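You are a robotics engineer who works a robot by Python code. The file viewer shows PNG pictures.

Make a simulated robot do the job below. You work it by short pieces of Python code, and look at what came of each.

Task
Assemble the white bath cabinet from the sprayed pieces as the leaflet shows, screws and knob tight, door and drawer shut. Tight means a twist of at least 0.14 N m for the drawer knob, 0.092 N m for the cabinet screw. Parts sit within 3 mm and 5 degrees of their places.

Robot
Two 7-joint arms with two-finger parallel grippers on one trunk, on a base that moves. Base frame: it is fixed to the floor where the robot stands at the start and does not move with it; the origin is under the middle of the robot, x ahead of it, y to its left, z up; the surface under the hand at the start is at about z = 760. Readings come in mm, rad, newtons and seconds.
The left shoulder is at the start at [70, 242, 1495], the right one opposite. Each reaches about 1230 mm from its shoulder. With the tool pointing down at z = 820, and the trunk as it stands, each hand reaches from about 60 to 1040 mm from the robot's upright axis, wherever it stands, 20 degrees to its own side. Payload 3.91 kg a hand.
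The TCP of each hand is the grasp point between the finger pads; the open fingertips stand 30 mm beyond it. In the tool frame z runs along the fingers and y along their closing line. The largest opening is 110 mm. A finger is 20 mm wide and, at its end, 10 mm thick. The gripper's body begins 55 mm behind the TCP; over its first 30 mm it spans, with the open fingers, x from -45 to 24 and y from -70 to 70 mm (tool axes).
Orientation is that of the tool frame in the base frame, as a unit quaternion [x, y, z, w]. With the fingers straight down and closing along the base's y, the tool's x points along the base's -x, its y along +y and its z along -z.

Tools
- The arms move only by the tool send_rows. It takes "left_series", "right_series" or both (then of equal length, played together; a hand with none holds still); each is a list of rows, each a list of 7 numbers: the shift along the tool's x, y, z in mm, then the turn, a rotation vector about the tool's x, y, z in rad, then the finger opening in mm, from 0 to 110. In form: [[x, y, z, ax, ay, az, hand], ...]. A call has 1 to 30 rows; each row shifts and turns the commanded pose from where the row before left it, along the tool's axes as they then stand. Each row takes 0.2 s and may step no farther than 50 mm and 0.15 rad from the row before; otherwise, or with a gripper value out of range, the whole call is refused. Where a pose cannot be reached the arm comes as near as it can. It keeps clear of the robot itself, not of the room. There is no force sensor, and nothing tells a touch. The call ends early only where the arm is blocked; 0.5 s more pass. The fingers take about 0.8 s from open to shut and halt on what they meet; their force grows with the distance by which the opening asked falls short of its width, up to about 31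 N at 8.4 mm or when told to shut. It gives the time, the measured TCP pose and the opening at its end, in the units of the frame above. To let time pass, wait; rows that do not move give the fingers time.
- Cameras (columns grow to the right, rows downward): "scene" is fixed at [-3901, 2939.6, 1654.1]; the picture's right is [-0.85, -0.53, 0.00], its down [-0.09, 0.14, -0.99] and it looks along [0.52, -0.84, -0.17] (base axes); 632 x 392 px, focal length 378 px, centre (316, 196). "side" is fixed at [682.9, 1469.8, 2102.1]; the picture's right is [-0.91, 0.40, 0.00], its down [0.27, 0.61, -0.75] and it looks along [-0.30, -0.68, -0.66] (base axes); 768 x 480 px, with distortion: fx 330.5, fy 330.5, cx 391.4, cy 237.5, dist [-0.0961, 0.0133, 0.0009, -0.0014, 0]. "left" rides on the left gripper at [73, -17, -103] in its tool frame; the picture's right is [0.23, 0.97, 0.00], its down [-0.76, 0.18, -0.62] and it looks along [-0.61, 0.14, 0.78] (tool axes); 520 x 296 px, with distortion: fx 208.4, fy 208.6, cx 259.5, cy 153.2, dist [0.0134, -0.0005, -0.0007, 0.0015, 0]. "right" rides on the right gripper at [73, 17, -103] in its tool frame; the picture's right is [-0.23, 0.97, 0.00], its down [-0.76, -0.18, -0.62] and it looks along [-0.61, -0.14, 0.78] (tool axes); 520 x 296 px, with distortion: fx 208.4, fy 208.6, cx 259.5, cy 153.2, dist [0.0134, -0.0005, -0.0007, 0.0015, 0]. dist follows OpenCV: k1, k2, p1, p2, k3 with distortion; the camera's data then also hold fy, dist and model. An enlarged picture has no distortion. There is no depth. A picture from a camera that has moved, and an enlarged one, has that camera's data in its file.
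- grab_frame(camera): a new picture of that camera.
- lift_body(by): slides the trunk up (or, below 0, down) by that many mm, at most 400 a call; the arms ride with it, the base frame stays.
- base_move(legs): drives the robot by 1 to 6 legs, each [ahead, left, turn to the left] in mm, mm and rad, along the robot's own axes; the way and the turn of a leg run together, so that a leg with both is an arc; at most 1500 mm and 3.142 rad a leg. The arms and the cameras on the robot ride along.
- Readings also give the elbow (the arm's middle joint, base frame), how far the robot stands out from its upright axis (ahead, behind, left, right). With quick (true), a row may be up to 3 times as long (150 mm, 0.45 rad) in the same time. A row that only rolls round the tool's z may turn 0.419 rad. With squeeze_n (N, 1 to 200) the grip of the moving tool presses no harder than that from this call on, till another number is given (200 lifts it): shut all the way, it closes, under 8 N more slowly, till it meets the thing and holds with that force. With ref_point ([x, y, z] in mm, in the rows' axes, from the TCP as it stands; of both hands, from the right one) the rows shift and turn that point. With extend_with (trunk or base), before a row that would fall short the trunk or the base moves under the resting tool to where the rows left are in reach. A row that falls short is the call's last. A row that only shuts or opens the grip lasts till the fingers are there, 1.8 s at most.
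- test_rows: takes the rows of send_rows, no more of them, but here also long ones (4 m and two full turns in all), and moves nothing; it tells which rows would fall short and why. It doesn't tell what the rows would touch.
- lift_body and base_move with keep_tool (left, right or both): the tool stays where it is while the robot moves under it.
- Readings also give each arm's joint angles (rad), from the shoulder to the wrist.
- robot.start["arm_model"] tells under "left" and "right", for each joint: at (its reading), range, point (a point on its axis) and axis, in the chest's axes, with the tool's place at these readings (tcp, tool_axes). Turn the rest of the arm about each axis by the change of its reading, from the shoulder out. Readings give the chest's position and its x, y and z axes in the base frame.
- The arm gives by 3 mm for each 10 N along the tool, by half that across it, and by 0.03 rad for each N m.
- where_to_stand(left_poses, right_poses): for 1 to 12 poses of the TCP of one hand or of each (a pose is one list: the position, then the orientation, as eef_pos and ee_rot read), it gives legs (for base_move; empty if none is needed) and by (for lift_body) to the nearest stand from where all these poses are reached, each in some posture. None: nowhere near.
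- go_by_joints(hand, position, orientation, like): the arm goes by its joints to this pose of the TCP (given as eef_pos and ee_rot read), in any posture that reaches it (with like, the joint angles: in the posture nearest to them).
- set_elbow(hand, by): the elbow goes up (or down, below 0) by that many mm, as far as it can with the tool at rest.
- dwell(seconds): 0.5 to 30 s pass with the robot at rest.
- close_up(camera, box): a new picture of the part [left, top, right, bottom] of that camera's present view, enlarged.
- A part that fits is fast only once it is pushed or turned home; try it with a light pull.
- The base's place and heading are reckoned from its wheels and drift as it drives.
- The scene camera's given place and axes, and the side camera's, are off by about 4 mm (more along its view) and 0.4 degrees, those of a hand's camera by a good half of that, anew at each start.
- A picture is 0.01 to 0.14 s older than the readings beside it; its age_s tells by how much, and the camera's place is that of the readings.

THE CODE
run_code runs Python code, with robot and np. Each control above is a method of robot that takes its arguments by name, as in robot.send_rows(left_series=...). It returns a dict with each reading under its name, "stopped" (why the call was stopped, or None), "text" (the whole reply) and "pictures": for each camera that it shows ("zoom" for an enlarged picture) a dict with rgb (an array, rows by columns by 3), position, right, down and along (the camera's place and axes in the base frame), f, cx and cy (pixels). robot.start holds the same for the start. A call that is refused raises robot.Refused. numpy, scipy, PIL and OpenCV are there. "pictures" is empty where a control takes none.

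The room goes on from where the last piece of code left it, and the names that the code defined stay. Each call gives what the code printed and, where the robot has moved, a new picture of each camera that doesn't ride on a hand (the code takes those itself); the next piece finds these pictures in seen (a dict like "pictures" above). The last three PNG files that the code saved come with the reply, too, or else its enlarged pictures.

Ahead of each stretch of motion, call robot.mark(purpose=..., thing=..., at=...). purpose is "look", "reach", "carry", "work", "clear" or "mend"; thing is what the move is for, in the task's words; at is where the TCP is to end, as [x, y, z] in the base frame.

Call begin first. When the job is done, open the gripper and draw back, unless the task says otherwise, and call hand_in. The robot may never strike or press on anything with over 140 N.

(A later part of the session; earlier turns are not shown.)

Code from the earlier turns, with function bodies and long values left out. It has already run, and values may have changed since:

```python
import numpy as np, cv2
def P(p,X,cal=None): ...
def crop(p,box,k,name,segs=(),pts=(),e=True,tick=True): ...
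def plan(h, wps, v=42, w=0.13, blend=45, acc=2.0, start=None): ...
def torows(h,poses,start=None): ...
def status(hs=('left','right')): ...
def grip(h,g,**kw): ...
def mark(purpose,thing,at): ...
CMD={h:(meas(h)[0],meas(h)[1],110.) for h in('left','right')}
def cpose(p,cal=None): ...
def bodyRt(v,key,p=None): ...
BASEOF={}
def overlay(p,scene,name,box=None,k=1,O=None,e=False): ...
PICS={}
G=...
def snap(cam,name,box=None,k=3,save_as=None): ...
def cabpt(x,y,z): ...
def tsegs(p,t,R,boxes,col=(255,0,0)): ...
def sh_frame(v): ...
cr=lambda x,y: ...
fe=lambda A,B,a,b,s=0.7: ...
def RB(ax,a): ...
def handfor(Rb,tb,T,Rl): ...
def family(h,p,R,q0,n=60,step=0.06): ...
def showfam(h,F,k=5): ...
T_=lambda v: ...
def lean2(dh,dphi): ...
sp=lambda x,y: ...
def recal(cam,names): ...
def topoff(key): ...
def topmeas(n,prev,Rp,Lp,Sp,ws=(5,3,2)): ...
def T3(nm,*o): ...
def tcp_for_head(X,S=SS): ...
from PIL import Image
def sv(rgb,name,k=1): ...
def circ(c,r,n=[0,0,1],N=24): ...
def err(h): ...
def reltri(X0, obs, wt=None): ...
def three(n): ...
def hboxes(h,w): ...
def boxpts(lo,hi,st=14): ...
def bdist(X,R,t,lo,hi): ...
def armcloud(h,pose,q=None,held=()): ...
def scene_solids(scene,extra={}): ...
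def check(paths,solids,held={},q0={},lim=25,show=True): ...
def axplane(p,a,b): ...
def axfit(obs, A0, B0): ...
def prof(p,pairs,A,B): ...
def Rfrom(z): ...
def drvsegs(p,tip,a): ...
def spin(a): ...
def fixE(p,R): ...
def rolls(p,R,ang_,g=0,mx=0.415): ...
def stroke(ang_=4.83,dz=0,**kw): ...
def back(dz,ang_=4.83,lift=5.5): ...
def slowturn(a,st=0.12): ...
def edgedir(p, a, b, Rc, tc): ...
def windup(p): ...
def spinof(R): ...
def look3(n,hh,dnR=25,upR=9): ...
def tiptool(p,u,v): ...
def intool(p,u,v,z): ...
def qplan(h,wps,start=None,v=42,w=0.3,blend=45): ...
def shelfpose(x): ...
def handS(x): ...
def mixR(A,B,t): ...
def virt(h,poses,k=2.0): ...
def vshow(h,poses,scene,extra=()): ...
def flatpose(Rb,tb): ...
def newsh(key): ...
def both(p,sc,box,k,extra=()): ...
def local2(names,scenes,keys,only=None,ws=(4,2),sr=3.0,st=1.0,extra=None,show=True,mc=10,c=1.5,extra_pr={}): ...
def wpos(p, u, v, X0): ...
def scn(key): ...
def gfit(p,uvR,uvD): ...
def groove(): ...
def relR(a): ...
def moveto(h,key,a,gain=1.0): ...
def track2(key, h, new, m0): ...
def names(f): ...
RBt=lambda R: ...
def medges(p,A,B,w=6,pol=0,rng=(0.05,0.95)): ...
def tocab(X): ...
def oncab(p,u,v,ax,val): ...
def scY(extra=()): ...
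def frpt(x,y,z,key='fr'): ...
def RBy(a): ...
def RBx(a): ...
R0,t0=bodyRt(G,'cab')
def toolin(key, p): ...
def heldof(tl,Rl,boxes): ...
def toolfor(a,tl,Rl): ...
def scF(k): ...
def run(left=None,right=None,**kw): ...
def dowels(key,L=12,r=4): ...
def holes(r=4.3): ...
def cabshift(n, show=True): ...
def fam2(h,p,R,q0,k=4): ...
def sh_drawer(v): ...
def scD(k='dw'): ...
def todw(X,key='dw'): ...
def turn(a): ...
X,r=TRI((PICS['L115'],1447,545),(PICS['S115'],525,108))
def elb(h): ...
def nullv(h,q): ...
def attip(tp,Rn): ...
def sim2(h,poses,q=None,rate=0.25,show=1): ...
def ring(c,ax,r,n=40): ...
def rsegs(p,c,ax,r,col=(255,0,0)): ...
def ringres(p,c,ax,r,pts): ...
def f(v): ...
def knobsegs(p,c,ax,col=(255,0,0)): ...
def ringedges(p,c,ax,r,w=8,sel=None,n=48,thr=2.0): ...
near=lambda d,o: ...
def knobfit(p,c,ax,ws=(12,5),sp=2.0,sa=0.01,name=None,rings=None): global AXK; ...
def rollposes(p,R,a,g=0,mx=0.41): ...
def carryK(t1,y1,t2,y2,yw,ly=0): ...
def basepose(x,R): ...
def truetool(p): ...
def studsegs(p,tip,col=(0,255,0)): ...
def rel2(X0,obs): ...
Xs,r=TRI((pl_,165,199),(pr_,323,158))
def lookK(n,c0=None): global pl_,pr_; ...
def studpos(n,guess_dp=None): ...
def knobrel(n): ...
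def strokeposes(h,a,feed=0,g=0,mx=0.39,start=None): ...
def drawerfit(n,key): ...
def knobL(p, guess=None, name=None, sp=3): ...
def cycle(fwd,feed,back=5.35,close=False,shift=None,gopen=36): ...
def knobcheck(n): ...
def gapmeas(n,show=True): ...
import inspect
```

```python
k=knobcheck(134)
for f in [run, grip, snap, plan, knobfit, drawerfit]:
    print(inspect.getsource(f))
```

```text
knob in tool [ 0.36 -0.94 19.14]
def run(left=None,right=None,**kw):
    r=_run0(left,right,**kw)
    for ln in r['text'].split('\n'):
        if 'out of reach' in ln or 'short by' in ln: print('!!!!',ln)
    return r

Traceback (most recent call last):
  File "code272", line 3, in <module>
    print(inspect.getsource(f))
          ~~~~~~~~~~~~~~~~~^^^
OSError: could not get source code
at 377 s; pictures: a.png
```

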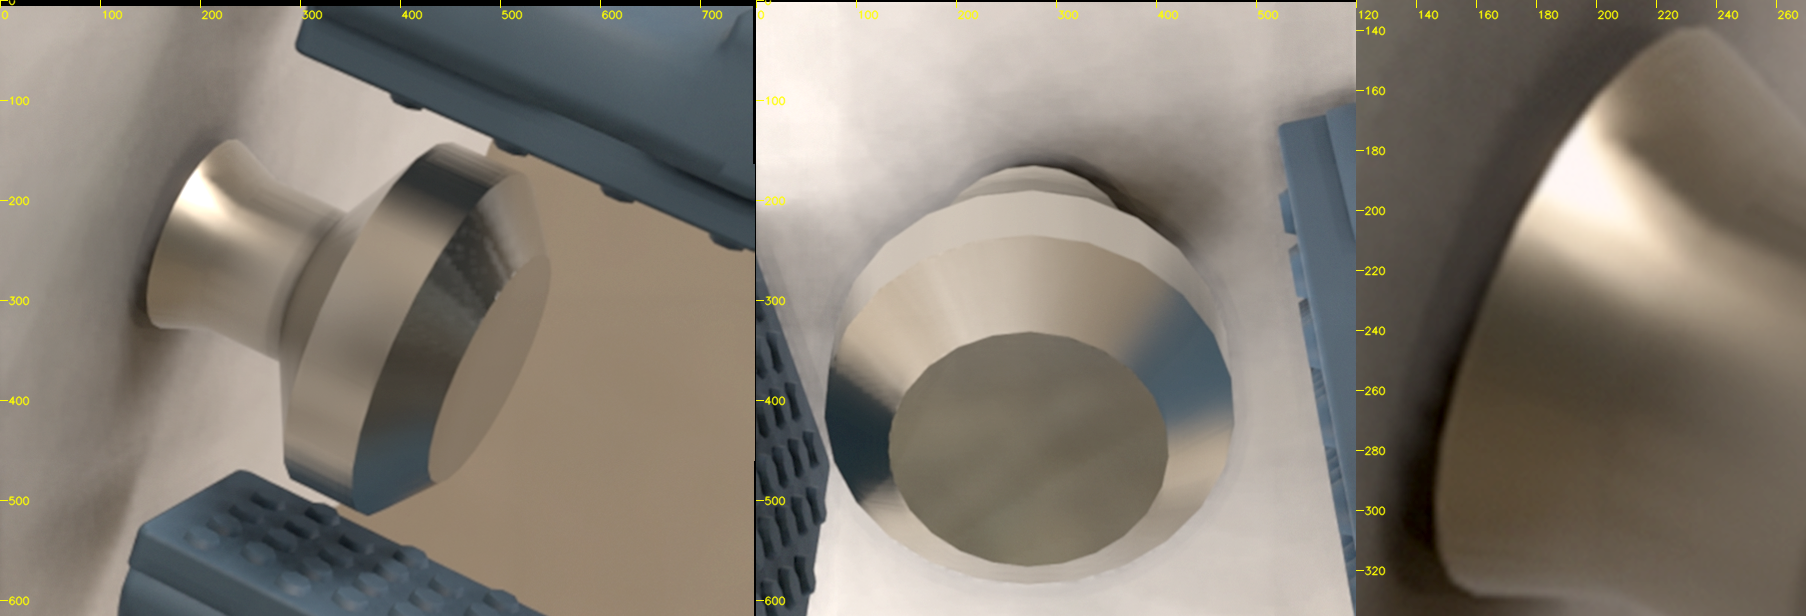

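```python
p=snap('left','L134',box=(130,0,390,200),k=4)
Image.fromarray(crop(p,[0,0,1040,800],1,None)).save('a.png')
```

```text
at 377 s; pictures: a.png
```

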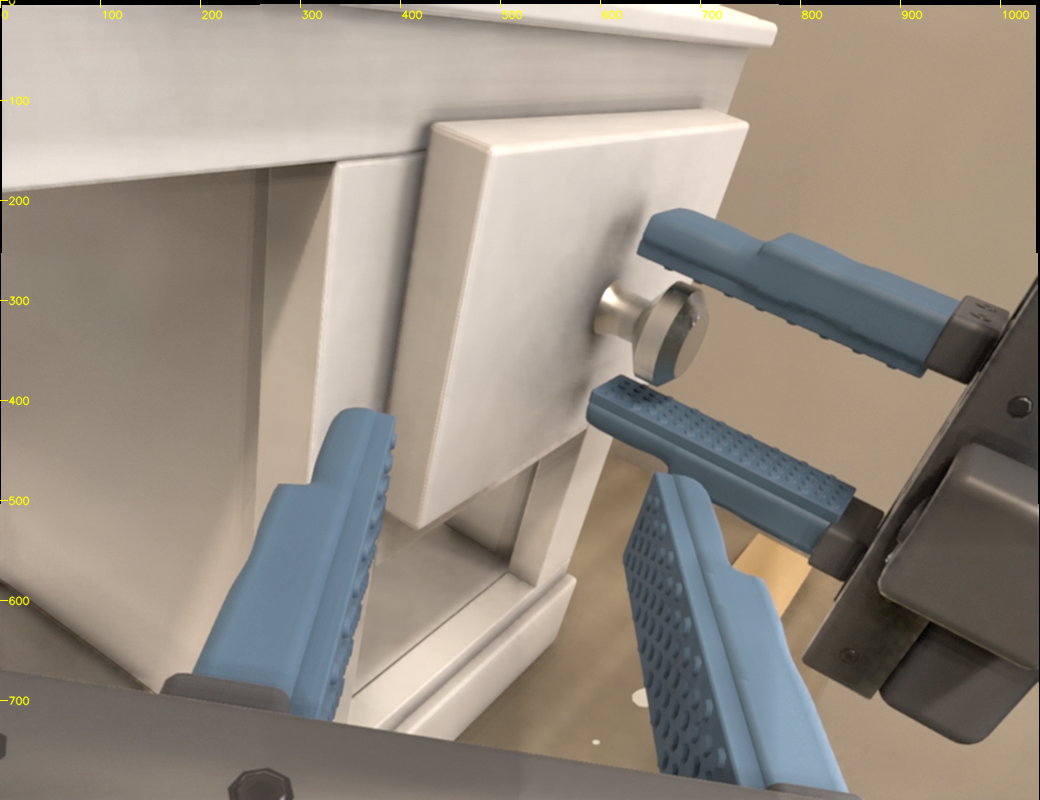

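```python
def cycle(fwd,feed,back=5.35,close=False,shift=None,gopen=36,sq=None,pre=0):
    p,R,g=CMD['right'];pl=[]
    if pre:
        pl.append((p,R,gopen));pl+=strokeposes('right',-pre,0,gopen,0.435,start=(p,R,gopen));p,R,g=pl[-1]
    if shift is not None: p=p+R@np.array(shift);pl.append((p,R,g))
    if close: pl.append((p,R,0))
    if fwd: pl+=strokeposes('right',fwd,feed,0,0.43,start=(p,R,0))
    if back:
        p,R,_=pl[-1] if pl else CMD['right'];pl.append((p,R,gopen));pl+=strokeposes('right',-back,0,gopen,0.435,start=(p,R,gopen))
    rows=np.array(torows('right',pl));assert len(pl)<=30 and np.abs(rows[:,5]).max()<0.449,(len(pl),np.abs(rows[:,5]).max())
    mark('work','drawer knob',pl[-1][0])
    kw={} if sq is None else dict(squeeze_n=sq)
    run(right=pl,quick=True,**kw);print('elbow',elb('right'))
cycle(5.35,1.4,back=5.35,close=True,sq=11)
status()
k=knobcheck(135)
```

```text
t 384.5 rows 29
right pos [530.7  10.5 965.6] B [525.15 -77.23 965.6 ] err [ 0.44 -0.47  0.71] rot err mrad [3.2 0.2 2.8] w 35.7 q [-0.527, 0.51, -0.079, 2.044, 1.517, 0.309, -2.663] elbow [-108.7, -223.6, 1069.2]
elbow [-147. -209. 1056.]
left pos [497.9 126.5 961. ] B [511.95  42.59 961.  ] err [-0.15  0.57 -1.  ] rot err mrad [-1.3  4.4  4.7] w 46.0 q [0.833, 0.318, -1.869, 1.784, -1.107, -0.726, -1.185] elbow [328.0, 741.7, 1134.1]
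right pos [530.7  10.5 965.6] B [525.15 -77.23 965.6 ] err [ 0.44 -0.47  0.71] rot err mrad [3.2 0.2 2.8] w 35.7 q [-0.527, 0.51, -0.079, 2.044, 1.517, 0.309, -2.663] elbow [-108.7, -223.6, 1069.2]
knob in tool [ 0.91  0.04 17.9 ]
at 384 s; pictures: scene, side, a.png
```

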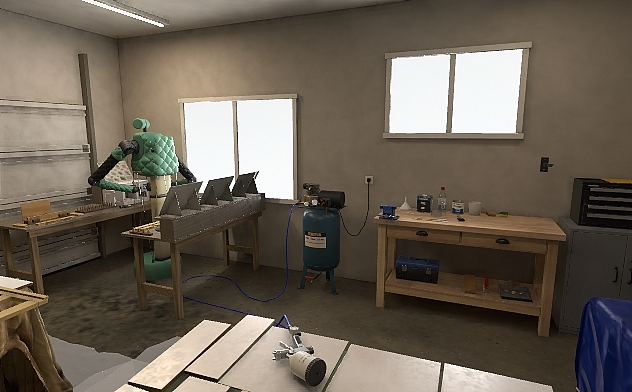

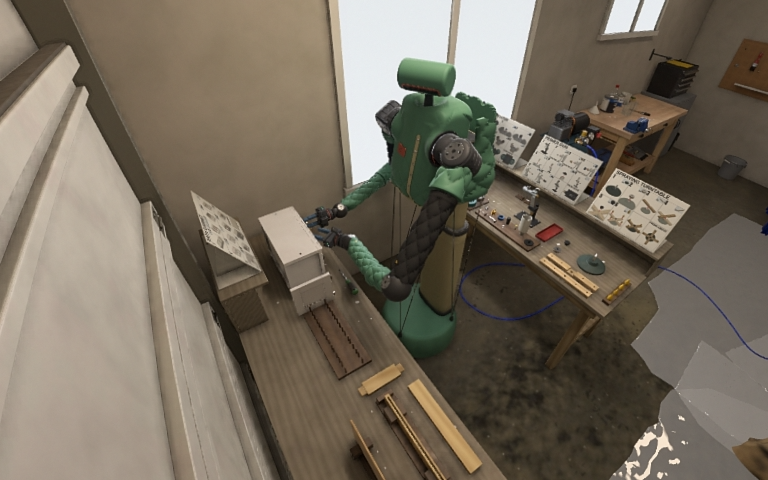

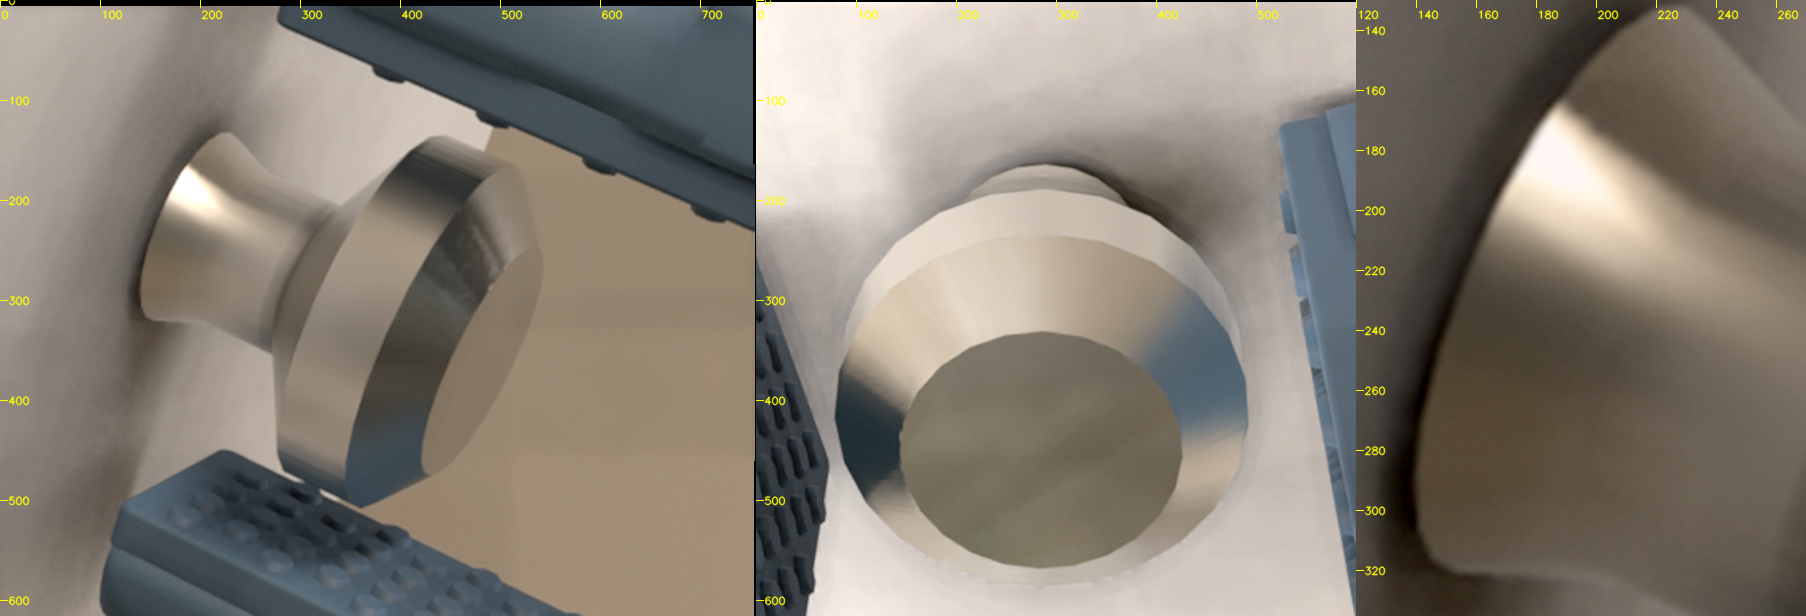

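```python
p=snap('left','L135',box=(130,0,390,200),k=4)
import cv2
def shiftof(pa,pb,box,sr=14):
    A=cv2.cvtColor(pa['rgb'],cv2.COLOR_RGB2GRAY).astype(np.float32);B=cv2.cvtColor(pb['rgb'],cv2.COLOR_RGB2GRAY).astype(np.float32)
    def gm(I):
        I=cv2.GaussianBlur(I,(0,0),1.2);return np.hypot(cv2.Sobel(I,cv2.CV_32F,1,0),cv2.Sobel(I,cv2.CV_32F,0,1))
    A=gm(A);B=gm(B);l,t,r,b=box
    m=cv2.matchTemplate(B[t-sr:b+sr,l-sr:r+sr],A[t:b,l:r],cv2.TM_CCOEFF_NORMED);j,i=np.unravel_index(m.argmax(),m.shape)
    j=min(max(j,1),m.shape[0]-2);i=min(max(i,1),m.shape[1]-2)
    f=lambda a,b,c:0.5*(a-c)/(a-2*b+c)
    return np.array([i-sr+f(*m[j,i-1:i+2]),j-sr+f(*m[j-1:j+2,i]),m.max()])
BX={'knob':(590,275,700,372),'panelTR':(690,100,760,170),'panelTL':(455,110,530,200),'panelBL':(400,470,470,540),'stileTop':(310,150,370,210),'mould':(720,18,790,60),'stileR':(500,540,585,610)}
for k_,b_ in BX.items(): print(k_,shiftof(PICS['L134'],PICS['L135'],b_).round(2))
X=cabpt([-31,-100.4,152.4]) if True else 0
print('px per mm of x at knob',P(p,np.array([X]))-P(p,np.array([X-R0[:,0]])))
for nm,Y in (('TR',[-31,-173,194.5]),('TL',[-31,-28,194.5]),('BL',[-31,-28,109.5])):
    X=cabpt(Y);print(nm,P(p,np.array([X])),P(p,np.array([X]))-P(p,np.array([X-R0[:,0]])))
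print([k for k in PICS if k.startswith('L12') or k.startswith('L13')])
Image.fromarray(crop(p,[0,0,1040,800],1,None)).save('a.png')
```

```text
knob [-1.96 -2.04  0.91]
panelTR [-0.57 -0.96  0.98]
panelTL [ 0.43 -0.96  0.98]
panelBL [ 0.26 -0.94  0.97]
stileTop [-1.07 -0.7   0.98]
mould [-0.27 -0.69  0.99]
stileR [-0.33 -0.38  0.98]
Traceback (most recent call last):
  File "code275", line 14, in <module>
    X=cabpt([-31,-100.4,152.4]) if True else 0
      ~~~~~^^^^^^^^^^^^^^^^^^^^
TypeError: cabpt() missing 2 required positional arguments: 'y' and 'z'
at 384 s; pictures: 3839_zoom.png, 3840_zoom.png, 3841_zoom.png
```

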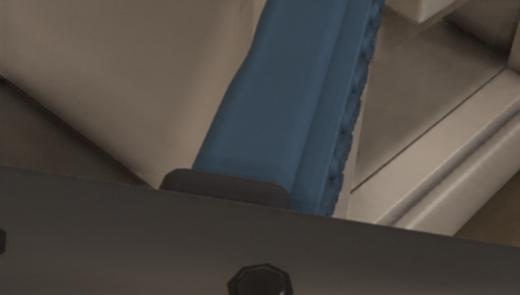

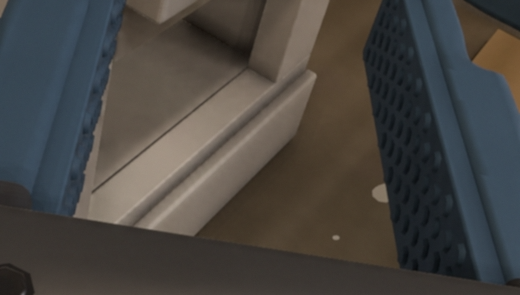

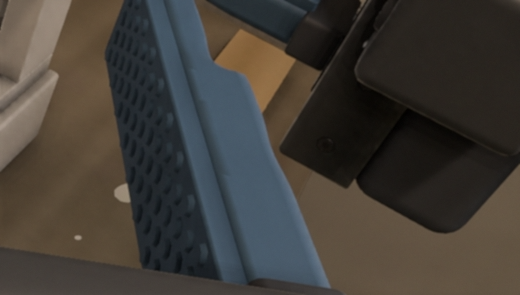

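```python
for nm,Y in (('knob',[-50,-100.4,152.4]),('TR',[-31,-173,194.5]),('TL',[-31,-28,194.5]),('BL',[-31,-28,109.5])):
    X=cabpt(*Y);print(nm,P(p,np.array([X])),P(p,np.array([X]))-P(p,np.array([X-R0[:,0]])))
print([k for k in PICS if k.startswith('L12') or k.startswith('L13')])
Image.fromarray(crop(p,[0,0,1040,800],1,None)).save('a.png')
```

```text
knob [[656.87 330.41]] [[-3.26 -1.5 ]]
TR [[743.66 123.07]] [[-2.95 -1.09]]
TL [[483.51 149.85]] [[-4.55 -1.91]]
BL [[411.81 530.18]] [[-3.24 -1.92]]
['L13', 'L120', 'L120a', 'L120s', 'L120k', 'L124', 'L124k', 'L125k', 'L126k', 'L127k', 'L128k', 'L128', 'L129k', 'L130k', 'L130', 'L131k', 'L131g', 'L132k', 'L132g', 'L133k', 'L133g', 'L134k', 'L134', 'L135k', 'L135']
at 384 s; pictures: a.png
```

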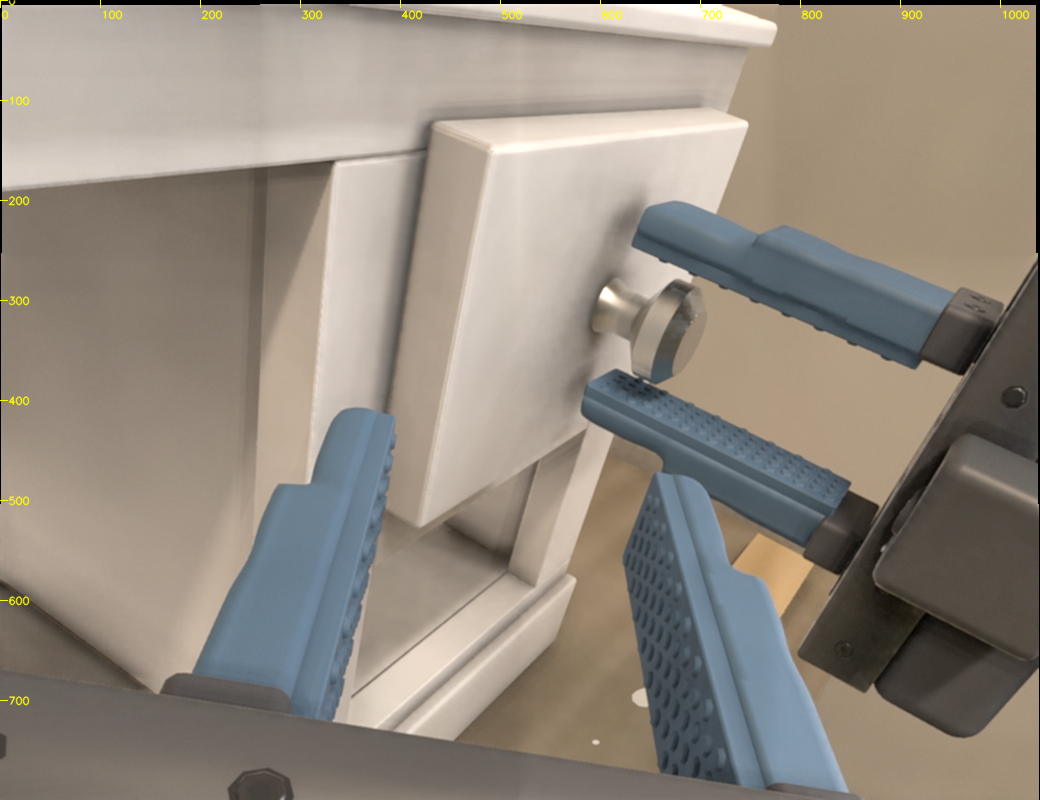

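```python
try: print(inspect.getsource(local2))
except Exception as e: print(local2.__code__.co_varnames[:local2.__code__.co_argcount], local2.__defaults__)
print(G['dwF'],G['frF'],{k:G[k] for k in G if k.startswith('dp')})
print([ (s[0] if isinstance(s,(list,tuple)) else s) for s in scD('dwF')][:60])
```

```text
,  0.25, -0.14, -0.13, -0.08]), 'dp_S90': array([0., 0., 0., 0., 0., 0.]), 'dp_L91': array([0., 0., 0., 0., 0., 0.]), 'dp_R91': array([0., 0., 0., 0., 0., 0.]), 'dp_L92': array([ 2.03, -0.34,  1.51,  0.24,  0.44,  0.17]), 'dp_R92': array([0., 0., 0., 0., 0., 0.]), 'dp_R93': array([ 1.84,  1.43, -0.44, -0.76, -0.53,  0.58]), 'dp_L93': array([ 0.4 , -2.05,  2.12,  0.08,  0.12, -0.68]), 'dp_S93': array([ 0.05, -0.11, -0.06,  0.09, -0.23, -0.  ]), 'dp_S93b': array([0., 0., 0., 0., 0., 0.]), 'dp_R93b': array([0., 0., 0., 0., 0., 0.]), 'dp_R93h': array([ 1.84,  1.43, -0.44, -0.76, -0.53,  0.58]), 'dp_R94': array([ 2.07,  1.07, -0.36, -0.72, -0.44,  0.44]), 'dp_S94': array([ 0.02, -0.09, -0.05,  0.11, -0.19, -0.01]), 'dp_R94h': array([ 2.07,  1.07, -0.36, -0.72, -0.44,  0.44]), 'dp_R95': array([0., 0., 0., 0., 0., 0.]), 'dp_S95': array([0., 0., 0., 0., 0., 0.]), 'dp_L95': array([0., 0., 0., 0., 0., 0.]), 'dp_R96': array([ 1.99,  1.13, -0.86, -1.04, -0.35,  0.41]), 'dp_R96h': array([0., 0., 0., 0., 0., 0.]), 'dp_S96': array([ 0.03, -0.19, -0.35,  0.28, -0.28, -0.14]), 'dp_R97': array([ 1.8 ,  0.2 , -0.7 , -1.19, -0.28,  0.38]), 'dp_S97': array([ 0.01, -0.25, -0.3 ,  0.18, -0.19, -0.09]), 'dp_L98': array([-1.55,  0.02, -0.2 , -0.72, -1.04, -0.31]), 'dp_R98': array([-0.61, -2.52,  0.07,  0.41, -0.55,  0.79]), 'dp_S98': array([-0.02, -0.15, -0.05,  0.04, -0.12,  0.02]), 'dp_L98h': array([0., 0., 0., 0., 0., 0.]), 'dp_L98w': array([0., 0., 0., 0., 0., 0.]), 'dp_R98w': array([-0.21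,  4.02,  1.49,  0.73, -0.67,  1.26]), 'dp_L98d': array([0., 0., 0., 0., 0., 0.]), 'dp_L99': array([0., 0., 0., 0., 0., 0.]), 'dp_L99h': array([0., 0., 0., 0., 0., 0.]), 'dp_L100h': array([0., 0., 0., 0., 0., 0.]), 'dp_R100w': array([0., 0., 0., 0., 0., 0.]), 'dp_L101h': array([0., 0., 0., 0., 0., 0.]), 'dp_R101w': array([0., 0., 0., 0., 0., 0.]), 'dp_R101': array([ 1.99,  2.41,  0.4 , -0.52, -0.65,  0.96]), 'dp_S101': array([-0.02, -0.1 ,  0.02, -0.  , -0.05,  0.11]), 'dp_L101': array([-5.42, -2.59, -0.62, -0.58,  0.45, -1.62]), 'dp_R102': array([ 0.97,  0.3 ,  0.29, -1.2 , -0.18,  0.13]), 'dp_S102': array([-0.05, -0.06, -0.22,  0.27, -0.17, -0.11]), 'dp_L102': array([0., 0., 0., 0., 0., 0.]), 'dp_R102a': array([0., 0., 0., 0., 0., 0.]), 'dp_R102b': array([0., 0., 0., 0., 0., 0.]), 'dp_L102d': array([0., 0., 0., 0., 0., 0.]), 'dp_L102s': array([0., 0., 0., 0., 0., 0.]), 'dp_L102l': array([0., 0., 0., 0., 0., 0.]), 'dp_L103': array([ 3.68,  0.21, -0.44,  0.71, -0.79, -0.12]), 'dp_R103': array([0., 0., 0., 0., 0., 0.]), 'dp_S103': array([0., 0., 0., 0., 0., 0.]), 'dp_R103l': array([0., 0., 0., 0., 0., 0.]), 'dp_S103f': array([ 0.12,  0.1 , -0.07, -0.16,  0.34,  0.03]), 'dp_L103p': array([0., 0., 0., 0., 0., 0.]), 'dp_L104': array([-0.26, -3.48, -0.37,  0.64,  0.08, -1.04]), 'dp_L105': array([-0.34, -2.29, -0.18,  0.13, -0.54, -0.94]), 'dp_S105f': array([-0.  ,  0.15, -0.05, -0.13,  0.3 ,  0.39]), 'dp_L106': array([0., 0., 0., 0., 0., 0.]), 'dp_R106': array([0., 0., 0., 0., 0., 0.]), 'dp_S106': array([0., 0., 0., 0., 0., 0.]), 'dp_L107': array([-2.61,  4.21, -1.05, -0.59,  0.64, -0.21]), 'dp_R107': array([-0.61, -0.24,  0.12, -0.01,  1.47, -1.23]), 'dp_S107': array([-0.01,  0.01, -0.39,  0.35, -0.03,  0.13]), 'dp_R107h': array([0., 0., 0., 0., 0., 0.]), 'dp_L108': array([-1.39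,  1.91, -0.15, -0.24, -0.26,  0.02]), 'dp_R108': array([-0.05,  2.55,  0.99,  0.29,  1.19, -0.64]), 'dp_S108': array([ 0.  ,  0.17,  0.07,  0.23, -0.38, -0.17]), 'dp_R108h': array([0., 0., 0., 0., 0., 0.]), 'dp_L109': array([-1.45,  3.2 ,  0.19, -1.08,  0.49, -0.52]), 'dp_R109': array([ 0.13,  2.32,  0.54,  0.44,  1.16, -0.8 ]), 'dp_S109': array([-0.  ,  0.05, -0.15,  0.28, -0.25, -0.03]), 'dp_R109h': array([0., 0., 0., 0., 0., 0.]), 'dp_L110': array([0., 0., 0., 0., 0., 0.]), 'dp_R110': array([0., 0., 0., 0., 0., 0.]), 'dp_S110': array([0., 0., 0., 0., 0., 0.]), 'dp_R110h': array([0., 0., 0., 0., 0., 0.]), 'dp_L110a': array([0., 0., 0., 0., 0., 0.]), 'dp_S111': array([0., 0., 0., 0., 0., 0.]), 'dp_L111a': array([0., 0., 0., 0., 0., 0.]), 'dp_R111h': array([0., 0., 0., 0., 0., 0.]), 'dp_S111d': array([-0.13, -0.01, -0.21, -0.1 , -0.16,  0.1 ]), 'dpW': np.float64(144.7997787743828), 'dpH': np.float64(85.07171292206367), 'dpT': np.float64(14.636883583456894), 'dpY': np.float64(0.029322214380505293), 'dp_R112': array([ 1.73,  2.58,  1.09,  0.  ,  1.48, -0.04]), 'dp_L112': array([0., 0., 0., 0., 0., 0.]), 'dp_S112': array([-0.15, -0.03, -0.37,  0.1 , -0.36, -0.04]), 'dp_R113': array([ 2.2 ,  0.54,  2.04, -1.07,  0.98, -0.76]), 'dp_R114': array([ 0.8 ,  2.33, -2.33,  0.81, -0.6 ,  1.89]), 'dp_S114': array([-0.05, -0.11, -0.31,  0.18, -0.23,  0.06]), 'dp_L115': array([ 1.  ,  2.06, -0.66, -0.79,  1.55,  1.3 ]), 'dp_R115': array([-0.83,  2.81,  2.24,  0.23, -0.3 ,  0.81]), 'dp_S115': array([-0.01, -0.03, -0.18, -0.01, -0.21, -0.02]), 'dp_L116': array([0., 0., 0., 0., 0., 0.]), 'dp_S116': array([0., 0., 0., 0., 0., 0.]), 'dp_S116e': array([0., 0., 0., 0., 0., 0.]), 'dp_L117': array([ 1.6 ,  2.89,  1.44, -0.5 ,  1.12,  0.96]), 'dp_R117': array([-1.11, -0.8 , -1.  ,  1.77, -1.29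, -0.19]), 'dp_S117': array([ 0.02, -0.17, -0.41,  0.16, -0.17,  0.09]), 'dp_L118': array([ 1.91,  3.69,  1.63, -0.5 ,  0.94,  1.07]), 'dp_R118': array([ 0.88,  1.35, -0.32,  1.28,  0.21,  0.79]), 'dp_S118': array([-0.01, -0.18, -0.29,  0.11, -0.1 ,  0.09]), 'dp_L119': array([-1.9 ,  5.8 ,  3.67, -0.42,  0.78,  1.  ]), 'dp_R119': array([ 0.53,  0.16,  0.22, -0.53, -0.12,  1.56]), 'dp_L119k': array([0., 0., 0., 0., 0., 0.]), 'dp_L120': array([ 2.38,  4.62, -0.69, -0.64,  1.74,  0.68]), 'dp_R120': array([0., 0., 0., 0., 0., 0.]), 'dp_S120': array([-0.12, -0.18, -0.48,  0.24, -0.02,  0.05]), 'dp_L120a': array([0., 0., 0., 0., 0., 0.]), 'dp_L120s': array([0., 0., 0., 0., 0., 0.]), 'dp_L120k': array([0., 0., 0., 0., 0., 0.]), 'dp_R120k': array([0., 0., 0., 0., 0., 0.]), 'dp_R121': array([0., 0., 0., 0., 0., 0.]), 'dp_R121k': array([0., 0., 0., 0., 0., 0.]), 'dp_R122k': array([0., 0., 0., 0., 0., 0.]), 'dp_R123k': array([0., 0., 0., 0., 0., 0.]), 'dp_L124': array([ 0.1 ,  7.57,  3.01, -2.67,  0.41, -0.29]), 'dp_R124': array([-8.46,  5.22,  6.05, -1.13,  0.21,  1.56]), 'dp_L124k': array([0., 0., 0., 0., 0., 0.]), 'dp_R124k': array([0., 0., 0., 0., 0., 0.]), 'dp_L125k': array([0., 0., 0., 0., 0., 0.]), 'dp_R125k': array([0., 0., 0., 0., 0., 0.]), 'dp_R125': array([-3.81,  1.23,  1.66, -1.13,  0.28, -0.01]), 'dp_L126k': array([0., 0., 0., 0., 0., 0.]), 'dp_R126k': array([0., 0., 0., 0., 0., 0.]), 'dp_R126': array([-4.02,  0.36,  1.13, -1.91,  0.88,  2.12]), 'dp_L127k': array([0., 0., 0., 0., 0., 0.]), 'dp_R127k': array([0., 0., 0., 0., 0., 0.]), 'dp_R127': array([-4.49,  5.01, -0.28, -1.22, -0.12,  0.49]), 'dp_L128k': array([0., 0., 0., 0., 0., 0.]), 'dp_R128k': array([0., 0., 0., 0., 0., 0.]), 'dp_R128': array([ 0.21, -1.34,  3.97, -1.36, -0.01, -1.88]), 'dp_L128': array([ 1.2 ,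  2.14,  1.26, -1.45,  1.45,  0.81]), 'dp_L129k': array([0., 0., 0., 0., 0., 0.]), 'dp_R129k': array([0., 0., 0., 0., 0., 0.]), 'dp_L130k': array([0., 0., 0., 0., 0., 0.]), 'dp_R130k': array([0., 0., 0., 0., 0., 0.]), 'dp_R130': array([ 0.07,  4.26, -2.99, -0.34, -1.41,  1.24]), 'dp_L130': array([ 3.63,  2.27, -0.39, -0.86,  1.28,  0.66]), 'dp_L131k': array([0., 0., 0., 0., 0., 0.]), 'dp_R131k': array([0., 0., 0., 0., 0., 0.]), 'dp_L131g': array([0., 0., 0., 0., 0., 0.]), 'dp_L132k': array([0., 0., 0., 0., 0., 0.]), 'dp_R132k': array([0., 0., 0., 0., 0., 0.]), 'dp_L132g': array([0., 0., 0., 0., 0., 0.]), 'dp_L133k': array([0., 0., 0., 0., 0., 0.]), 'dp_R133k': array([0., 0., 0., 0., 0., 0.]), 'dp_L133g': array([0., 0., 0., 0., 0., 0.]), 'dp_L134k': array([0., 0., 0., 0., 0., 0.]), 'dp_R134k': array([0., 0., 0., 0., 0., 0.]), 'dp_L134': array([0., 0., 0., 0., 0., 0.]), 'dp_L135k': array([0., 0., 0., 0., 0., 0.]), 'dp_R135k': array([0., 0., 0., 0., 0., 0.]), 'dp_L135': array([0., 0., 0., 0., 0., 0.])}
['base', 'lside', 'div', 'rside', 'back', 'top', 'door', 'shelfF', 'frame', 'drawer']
at 384 s; pictures: none, as the robot has not moved
```

```python
pL=snap('left','L135',k=3)
G['dwK']=np.array(G['dwF']).copy();BASEOF['dwK']='cab'
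s_=scD('dwK')
pL['dp']=np.array([3.63,2.27,-0.39,-0.86,1.28,0.66])*0
u=local2(['L135'],[s_],{'dwK':[2,1.0,0.5,0.5,0.5,0.5]},ws=(14,8,4,2),sr=5,st=2,show=False)
print(np.round(G['dwK'],2),np.round(G['dwF'],2),np.round(G['frF'],2),np.round(pL['dp'],2))
overlay(pL,s_,'a.png',box=(450,0,1150,600),k=1.8)
```

```text
[ -17.31 -100.76  109.55   -0.26   -0.58    0.05] [ -16.44 -100.51  109.67   -0.22   -0.23    0.06] [-0.3  0.   0.   0.   0.   0. ] [ 0.77  3.55 -1.47 -0.55  2.13  0.63]
at 384 s; pictures: a.png
```

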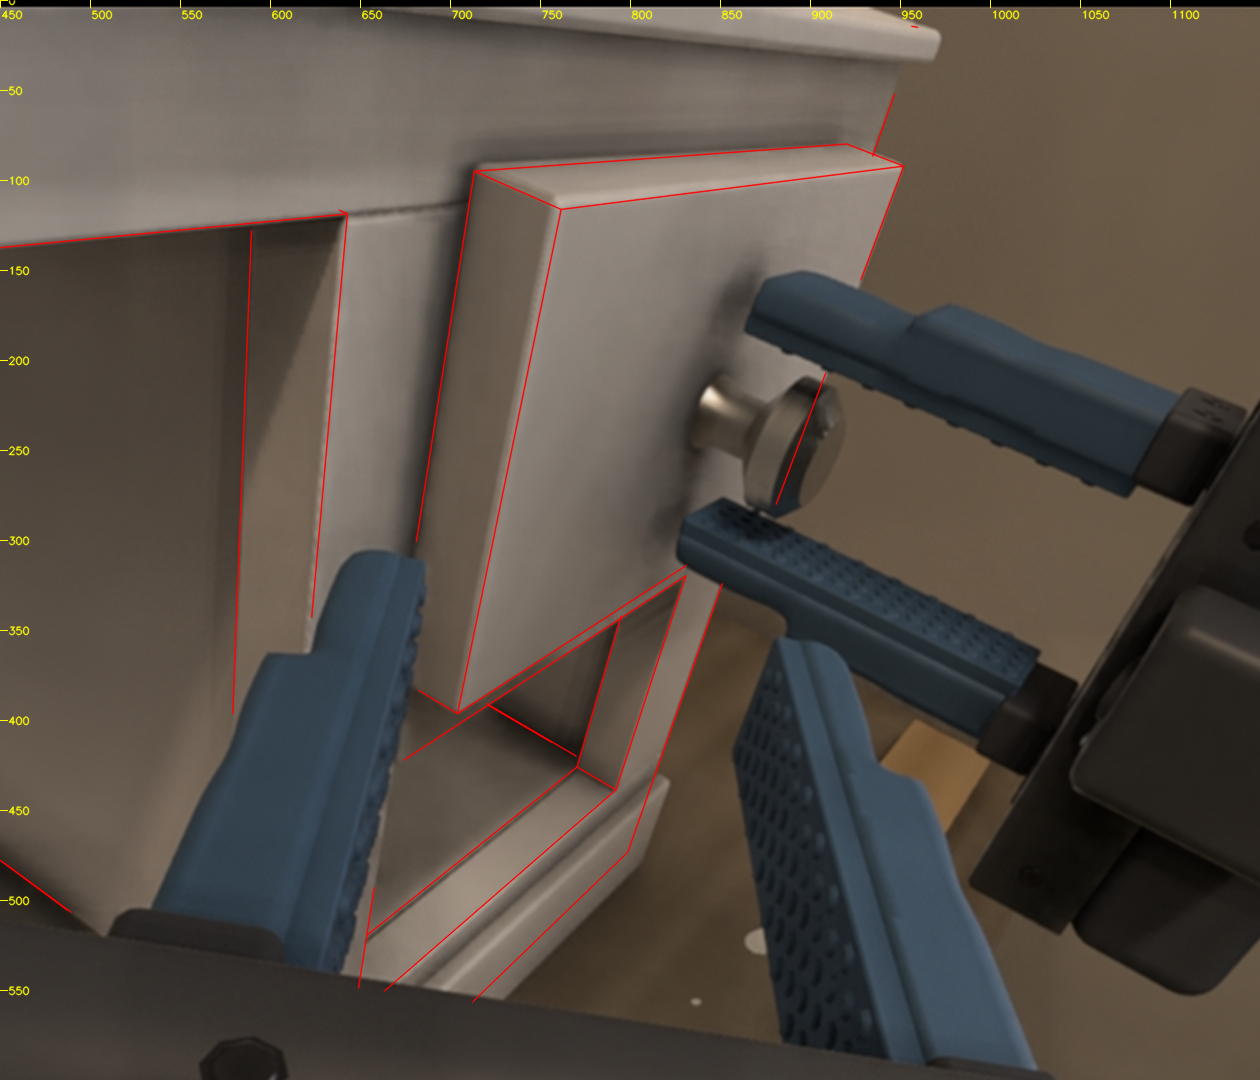

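```python
PICS['L135w']=snap('left','L135w',box=(130,0,390,200),k=4)
cycle(5.35,1.2,back=0,close=True,sq=11)
status()
p=snap('left','L136w',box=(130,0,390,200),k=4)
for k_,b_ in BX.items(): print(k_,shiftof(PICS['L135w'],p,b_).round(2))
pr=snap('right','R136',k=2)
im=lookK(136)
Image.fromarray(crop(p,[0,0,1040,800],1,None)).save('a.png');Image.fromarray(im).save('b.png');Image.fromarray(pr['rgb']).save('c.png')
```

```text
t 388.7 rows 15
right pos [531.4  10.5 964.7] B [525.85 -77.35 964.7 ] err [-0.04 -0.68 -0.19] rot err mrad [5.2 1.3 0.8] w 26.0 q [-0.518, 0.569, -0.124, 2.046, 1.559, 0.372, 2.683] elbow [-93.6, -247.3, 1079.9]
elbow [-135. -235. 1066.]
left pos [498.1 126.3 961.1] B [512.11  42.36 961.1 ] err [ 0.05  0.37 -0.9 ] rot err mrad [-0.1  7.   0.9] w 46.0 q [0.833, 0.318, -1.868, 1.787, -1.105, -0.728, -1.187] elbow [328.0, 742.5, 1134.8]
right pos [531.4  10.5 964.7] B [525.85 -77.35 964.7 ] err [-0.04 -0.68 -0.19] rot err mrad [5.2 1.3 0.8] w 26.0 q [-0.518, 0.569, -0.124, 2.046, 1.559, 0.372, 2.683] elbow [-93.6, -247.3, 1079.9]
knob [-4.85  4.1   0.06]
panelTR [-2.22 -0.93  0.97]
panelTL [-3.74 -0.92  0.98]
panelBL [-2.74  0.07  0.88]
stileTop [-0.69  0.86  0.99]
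mould [0.05 0.05 1.  ]
stileR [0.16 0.4  0.98]
at 389 s; pictures: scene, side, a.png, b.png, c.png
```

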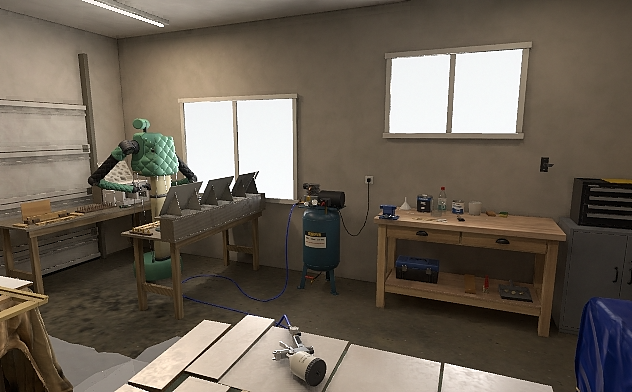

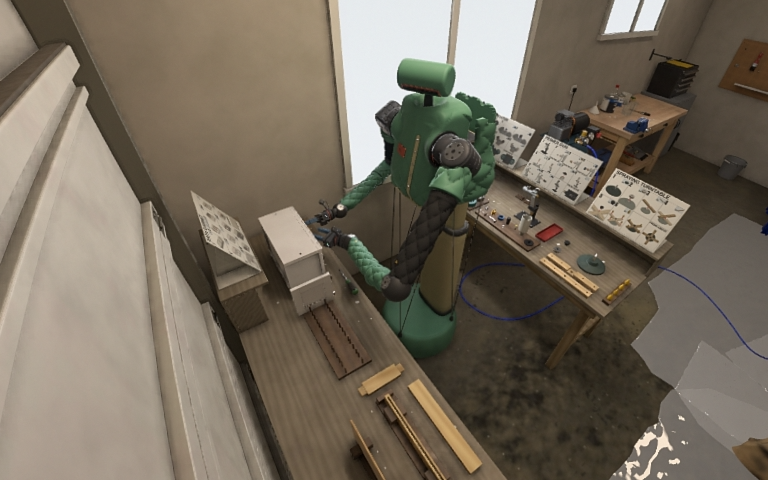

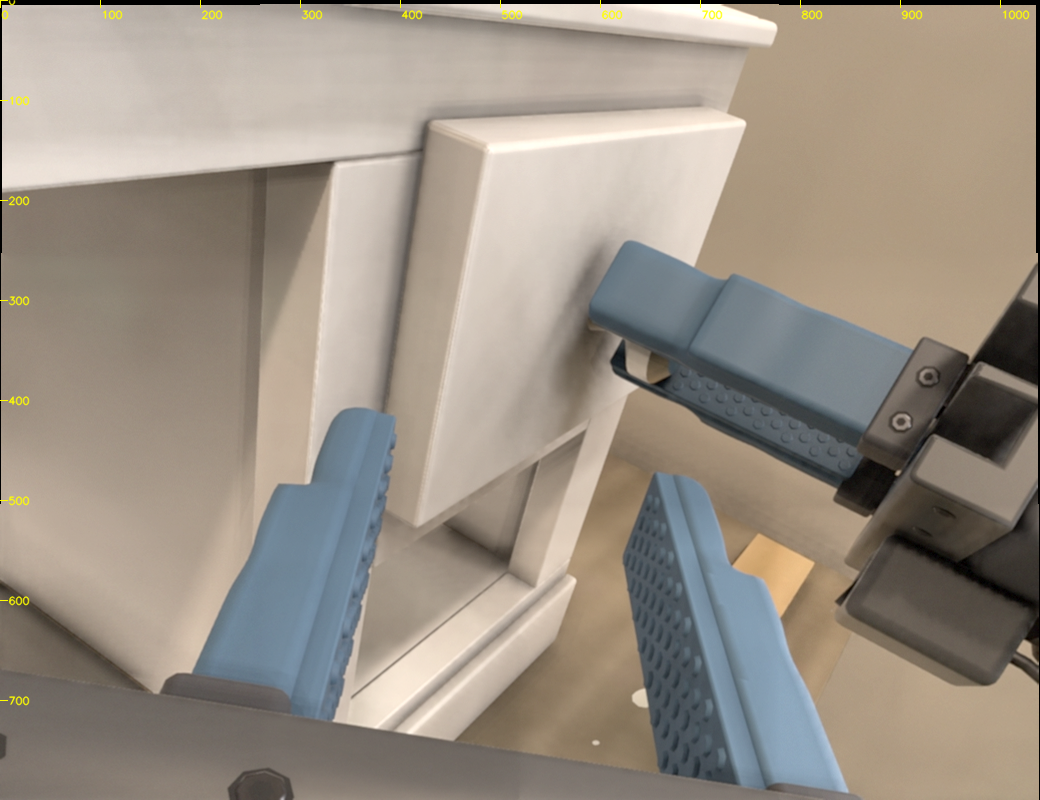

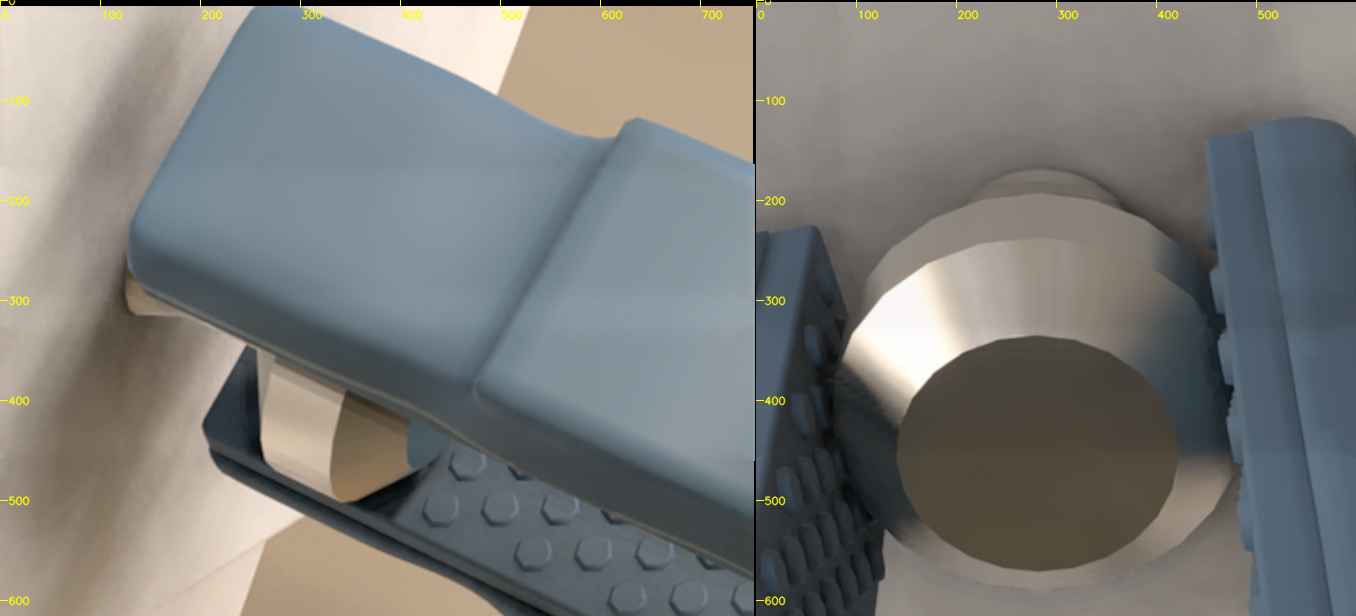

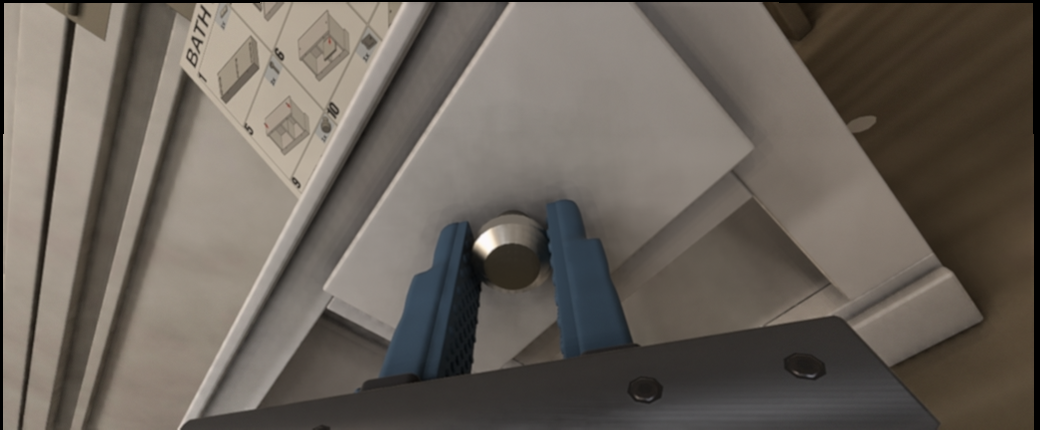

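```python
cycle(2.4,0.3,back=0,close=True,sq=11,pre=5.35)
status()
p=snap('left','L137w',box=(130,0,390,200),k=4)
for k_,b_ in BX.items(): print(k_,shiftof(PICS['L136w'],p,b_).round(2))
pr=snap('right','R137',k=2)
im=lookK(137)
Image.fromarray(crop(p,[0,0,1040,800],1,None)).save('a.png');Image.fromarray(im).save('b.png');Image.fromarray(pr['rgb']).save('c.png')
```

```text
t 394.9 rows 22
right pos [531.6  10.5 964.4] B [526.04 -77.38 964.4 ] err [-0.14 -0.73 -0.49] rot err mrad [ 3.3 -2.9  2.7] w 26.0 q [-0.517, 0.567, -0.124, 2.04, 1.546, 0.37, -0.26] elbow [-93.3, -248.1, 1078.5]
elbow [-134. -235. 1066.]
left pos [497.8 126.3 961. ] B [511.82  42.41 961.  ] err [-0.25  0.37 -1.  ] rot err mrad [-0.1  7.   0.9] w 46.0 q [0.833, 0.318, -1.868, 1.784, -1.107, -0.726, -1.185] elbow [325.4, 741.5, 1138.0]
right pos [531.6  10.5 964.4] B [526.04 -77.38 964.4 ] err [-0.14 -0.73 -0.49] rot err mrad [ 3.3 -2.9  2.7] w 26.0 q [-0.517, 0.567, -0.124, 2.04, 1.546, 0.37, -0.26] elbow [-93.3, -248.1, 1078.5]
knob [ 1.74 -6.02  0.7 ]
panelTR [0.68 0.26 0.97]
panelTL [5.15 1.25 0.96]
panelBL [3.46 1.31 0.76]
stileTop [-0.87 -0.91  0.99]
mould [-0.42 -0.27  0.98]
stileR [-0.16 -0.86  0.98]
at 395 s; pictures: scene, side, a.png, b.png, c.png
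```

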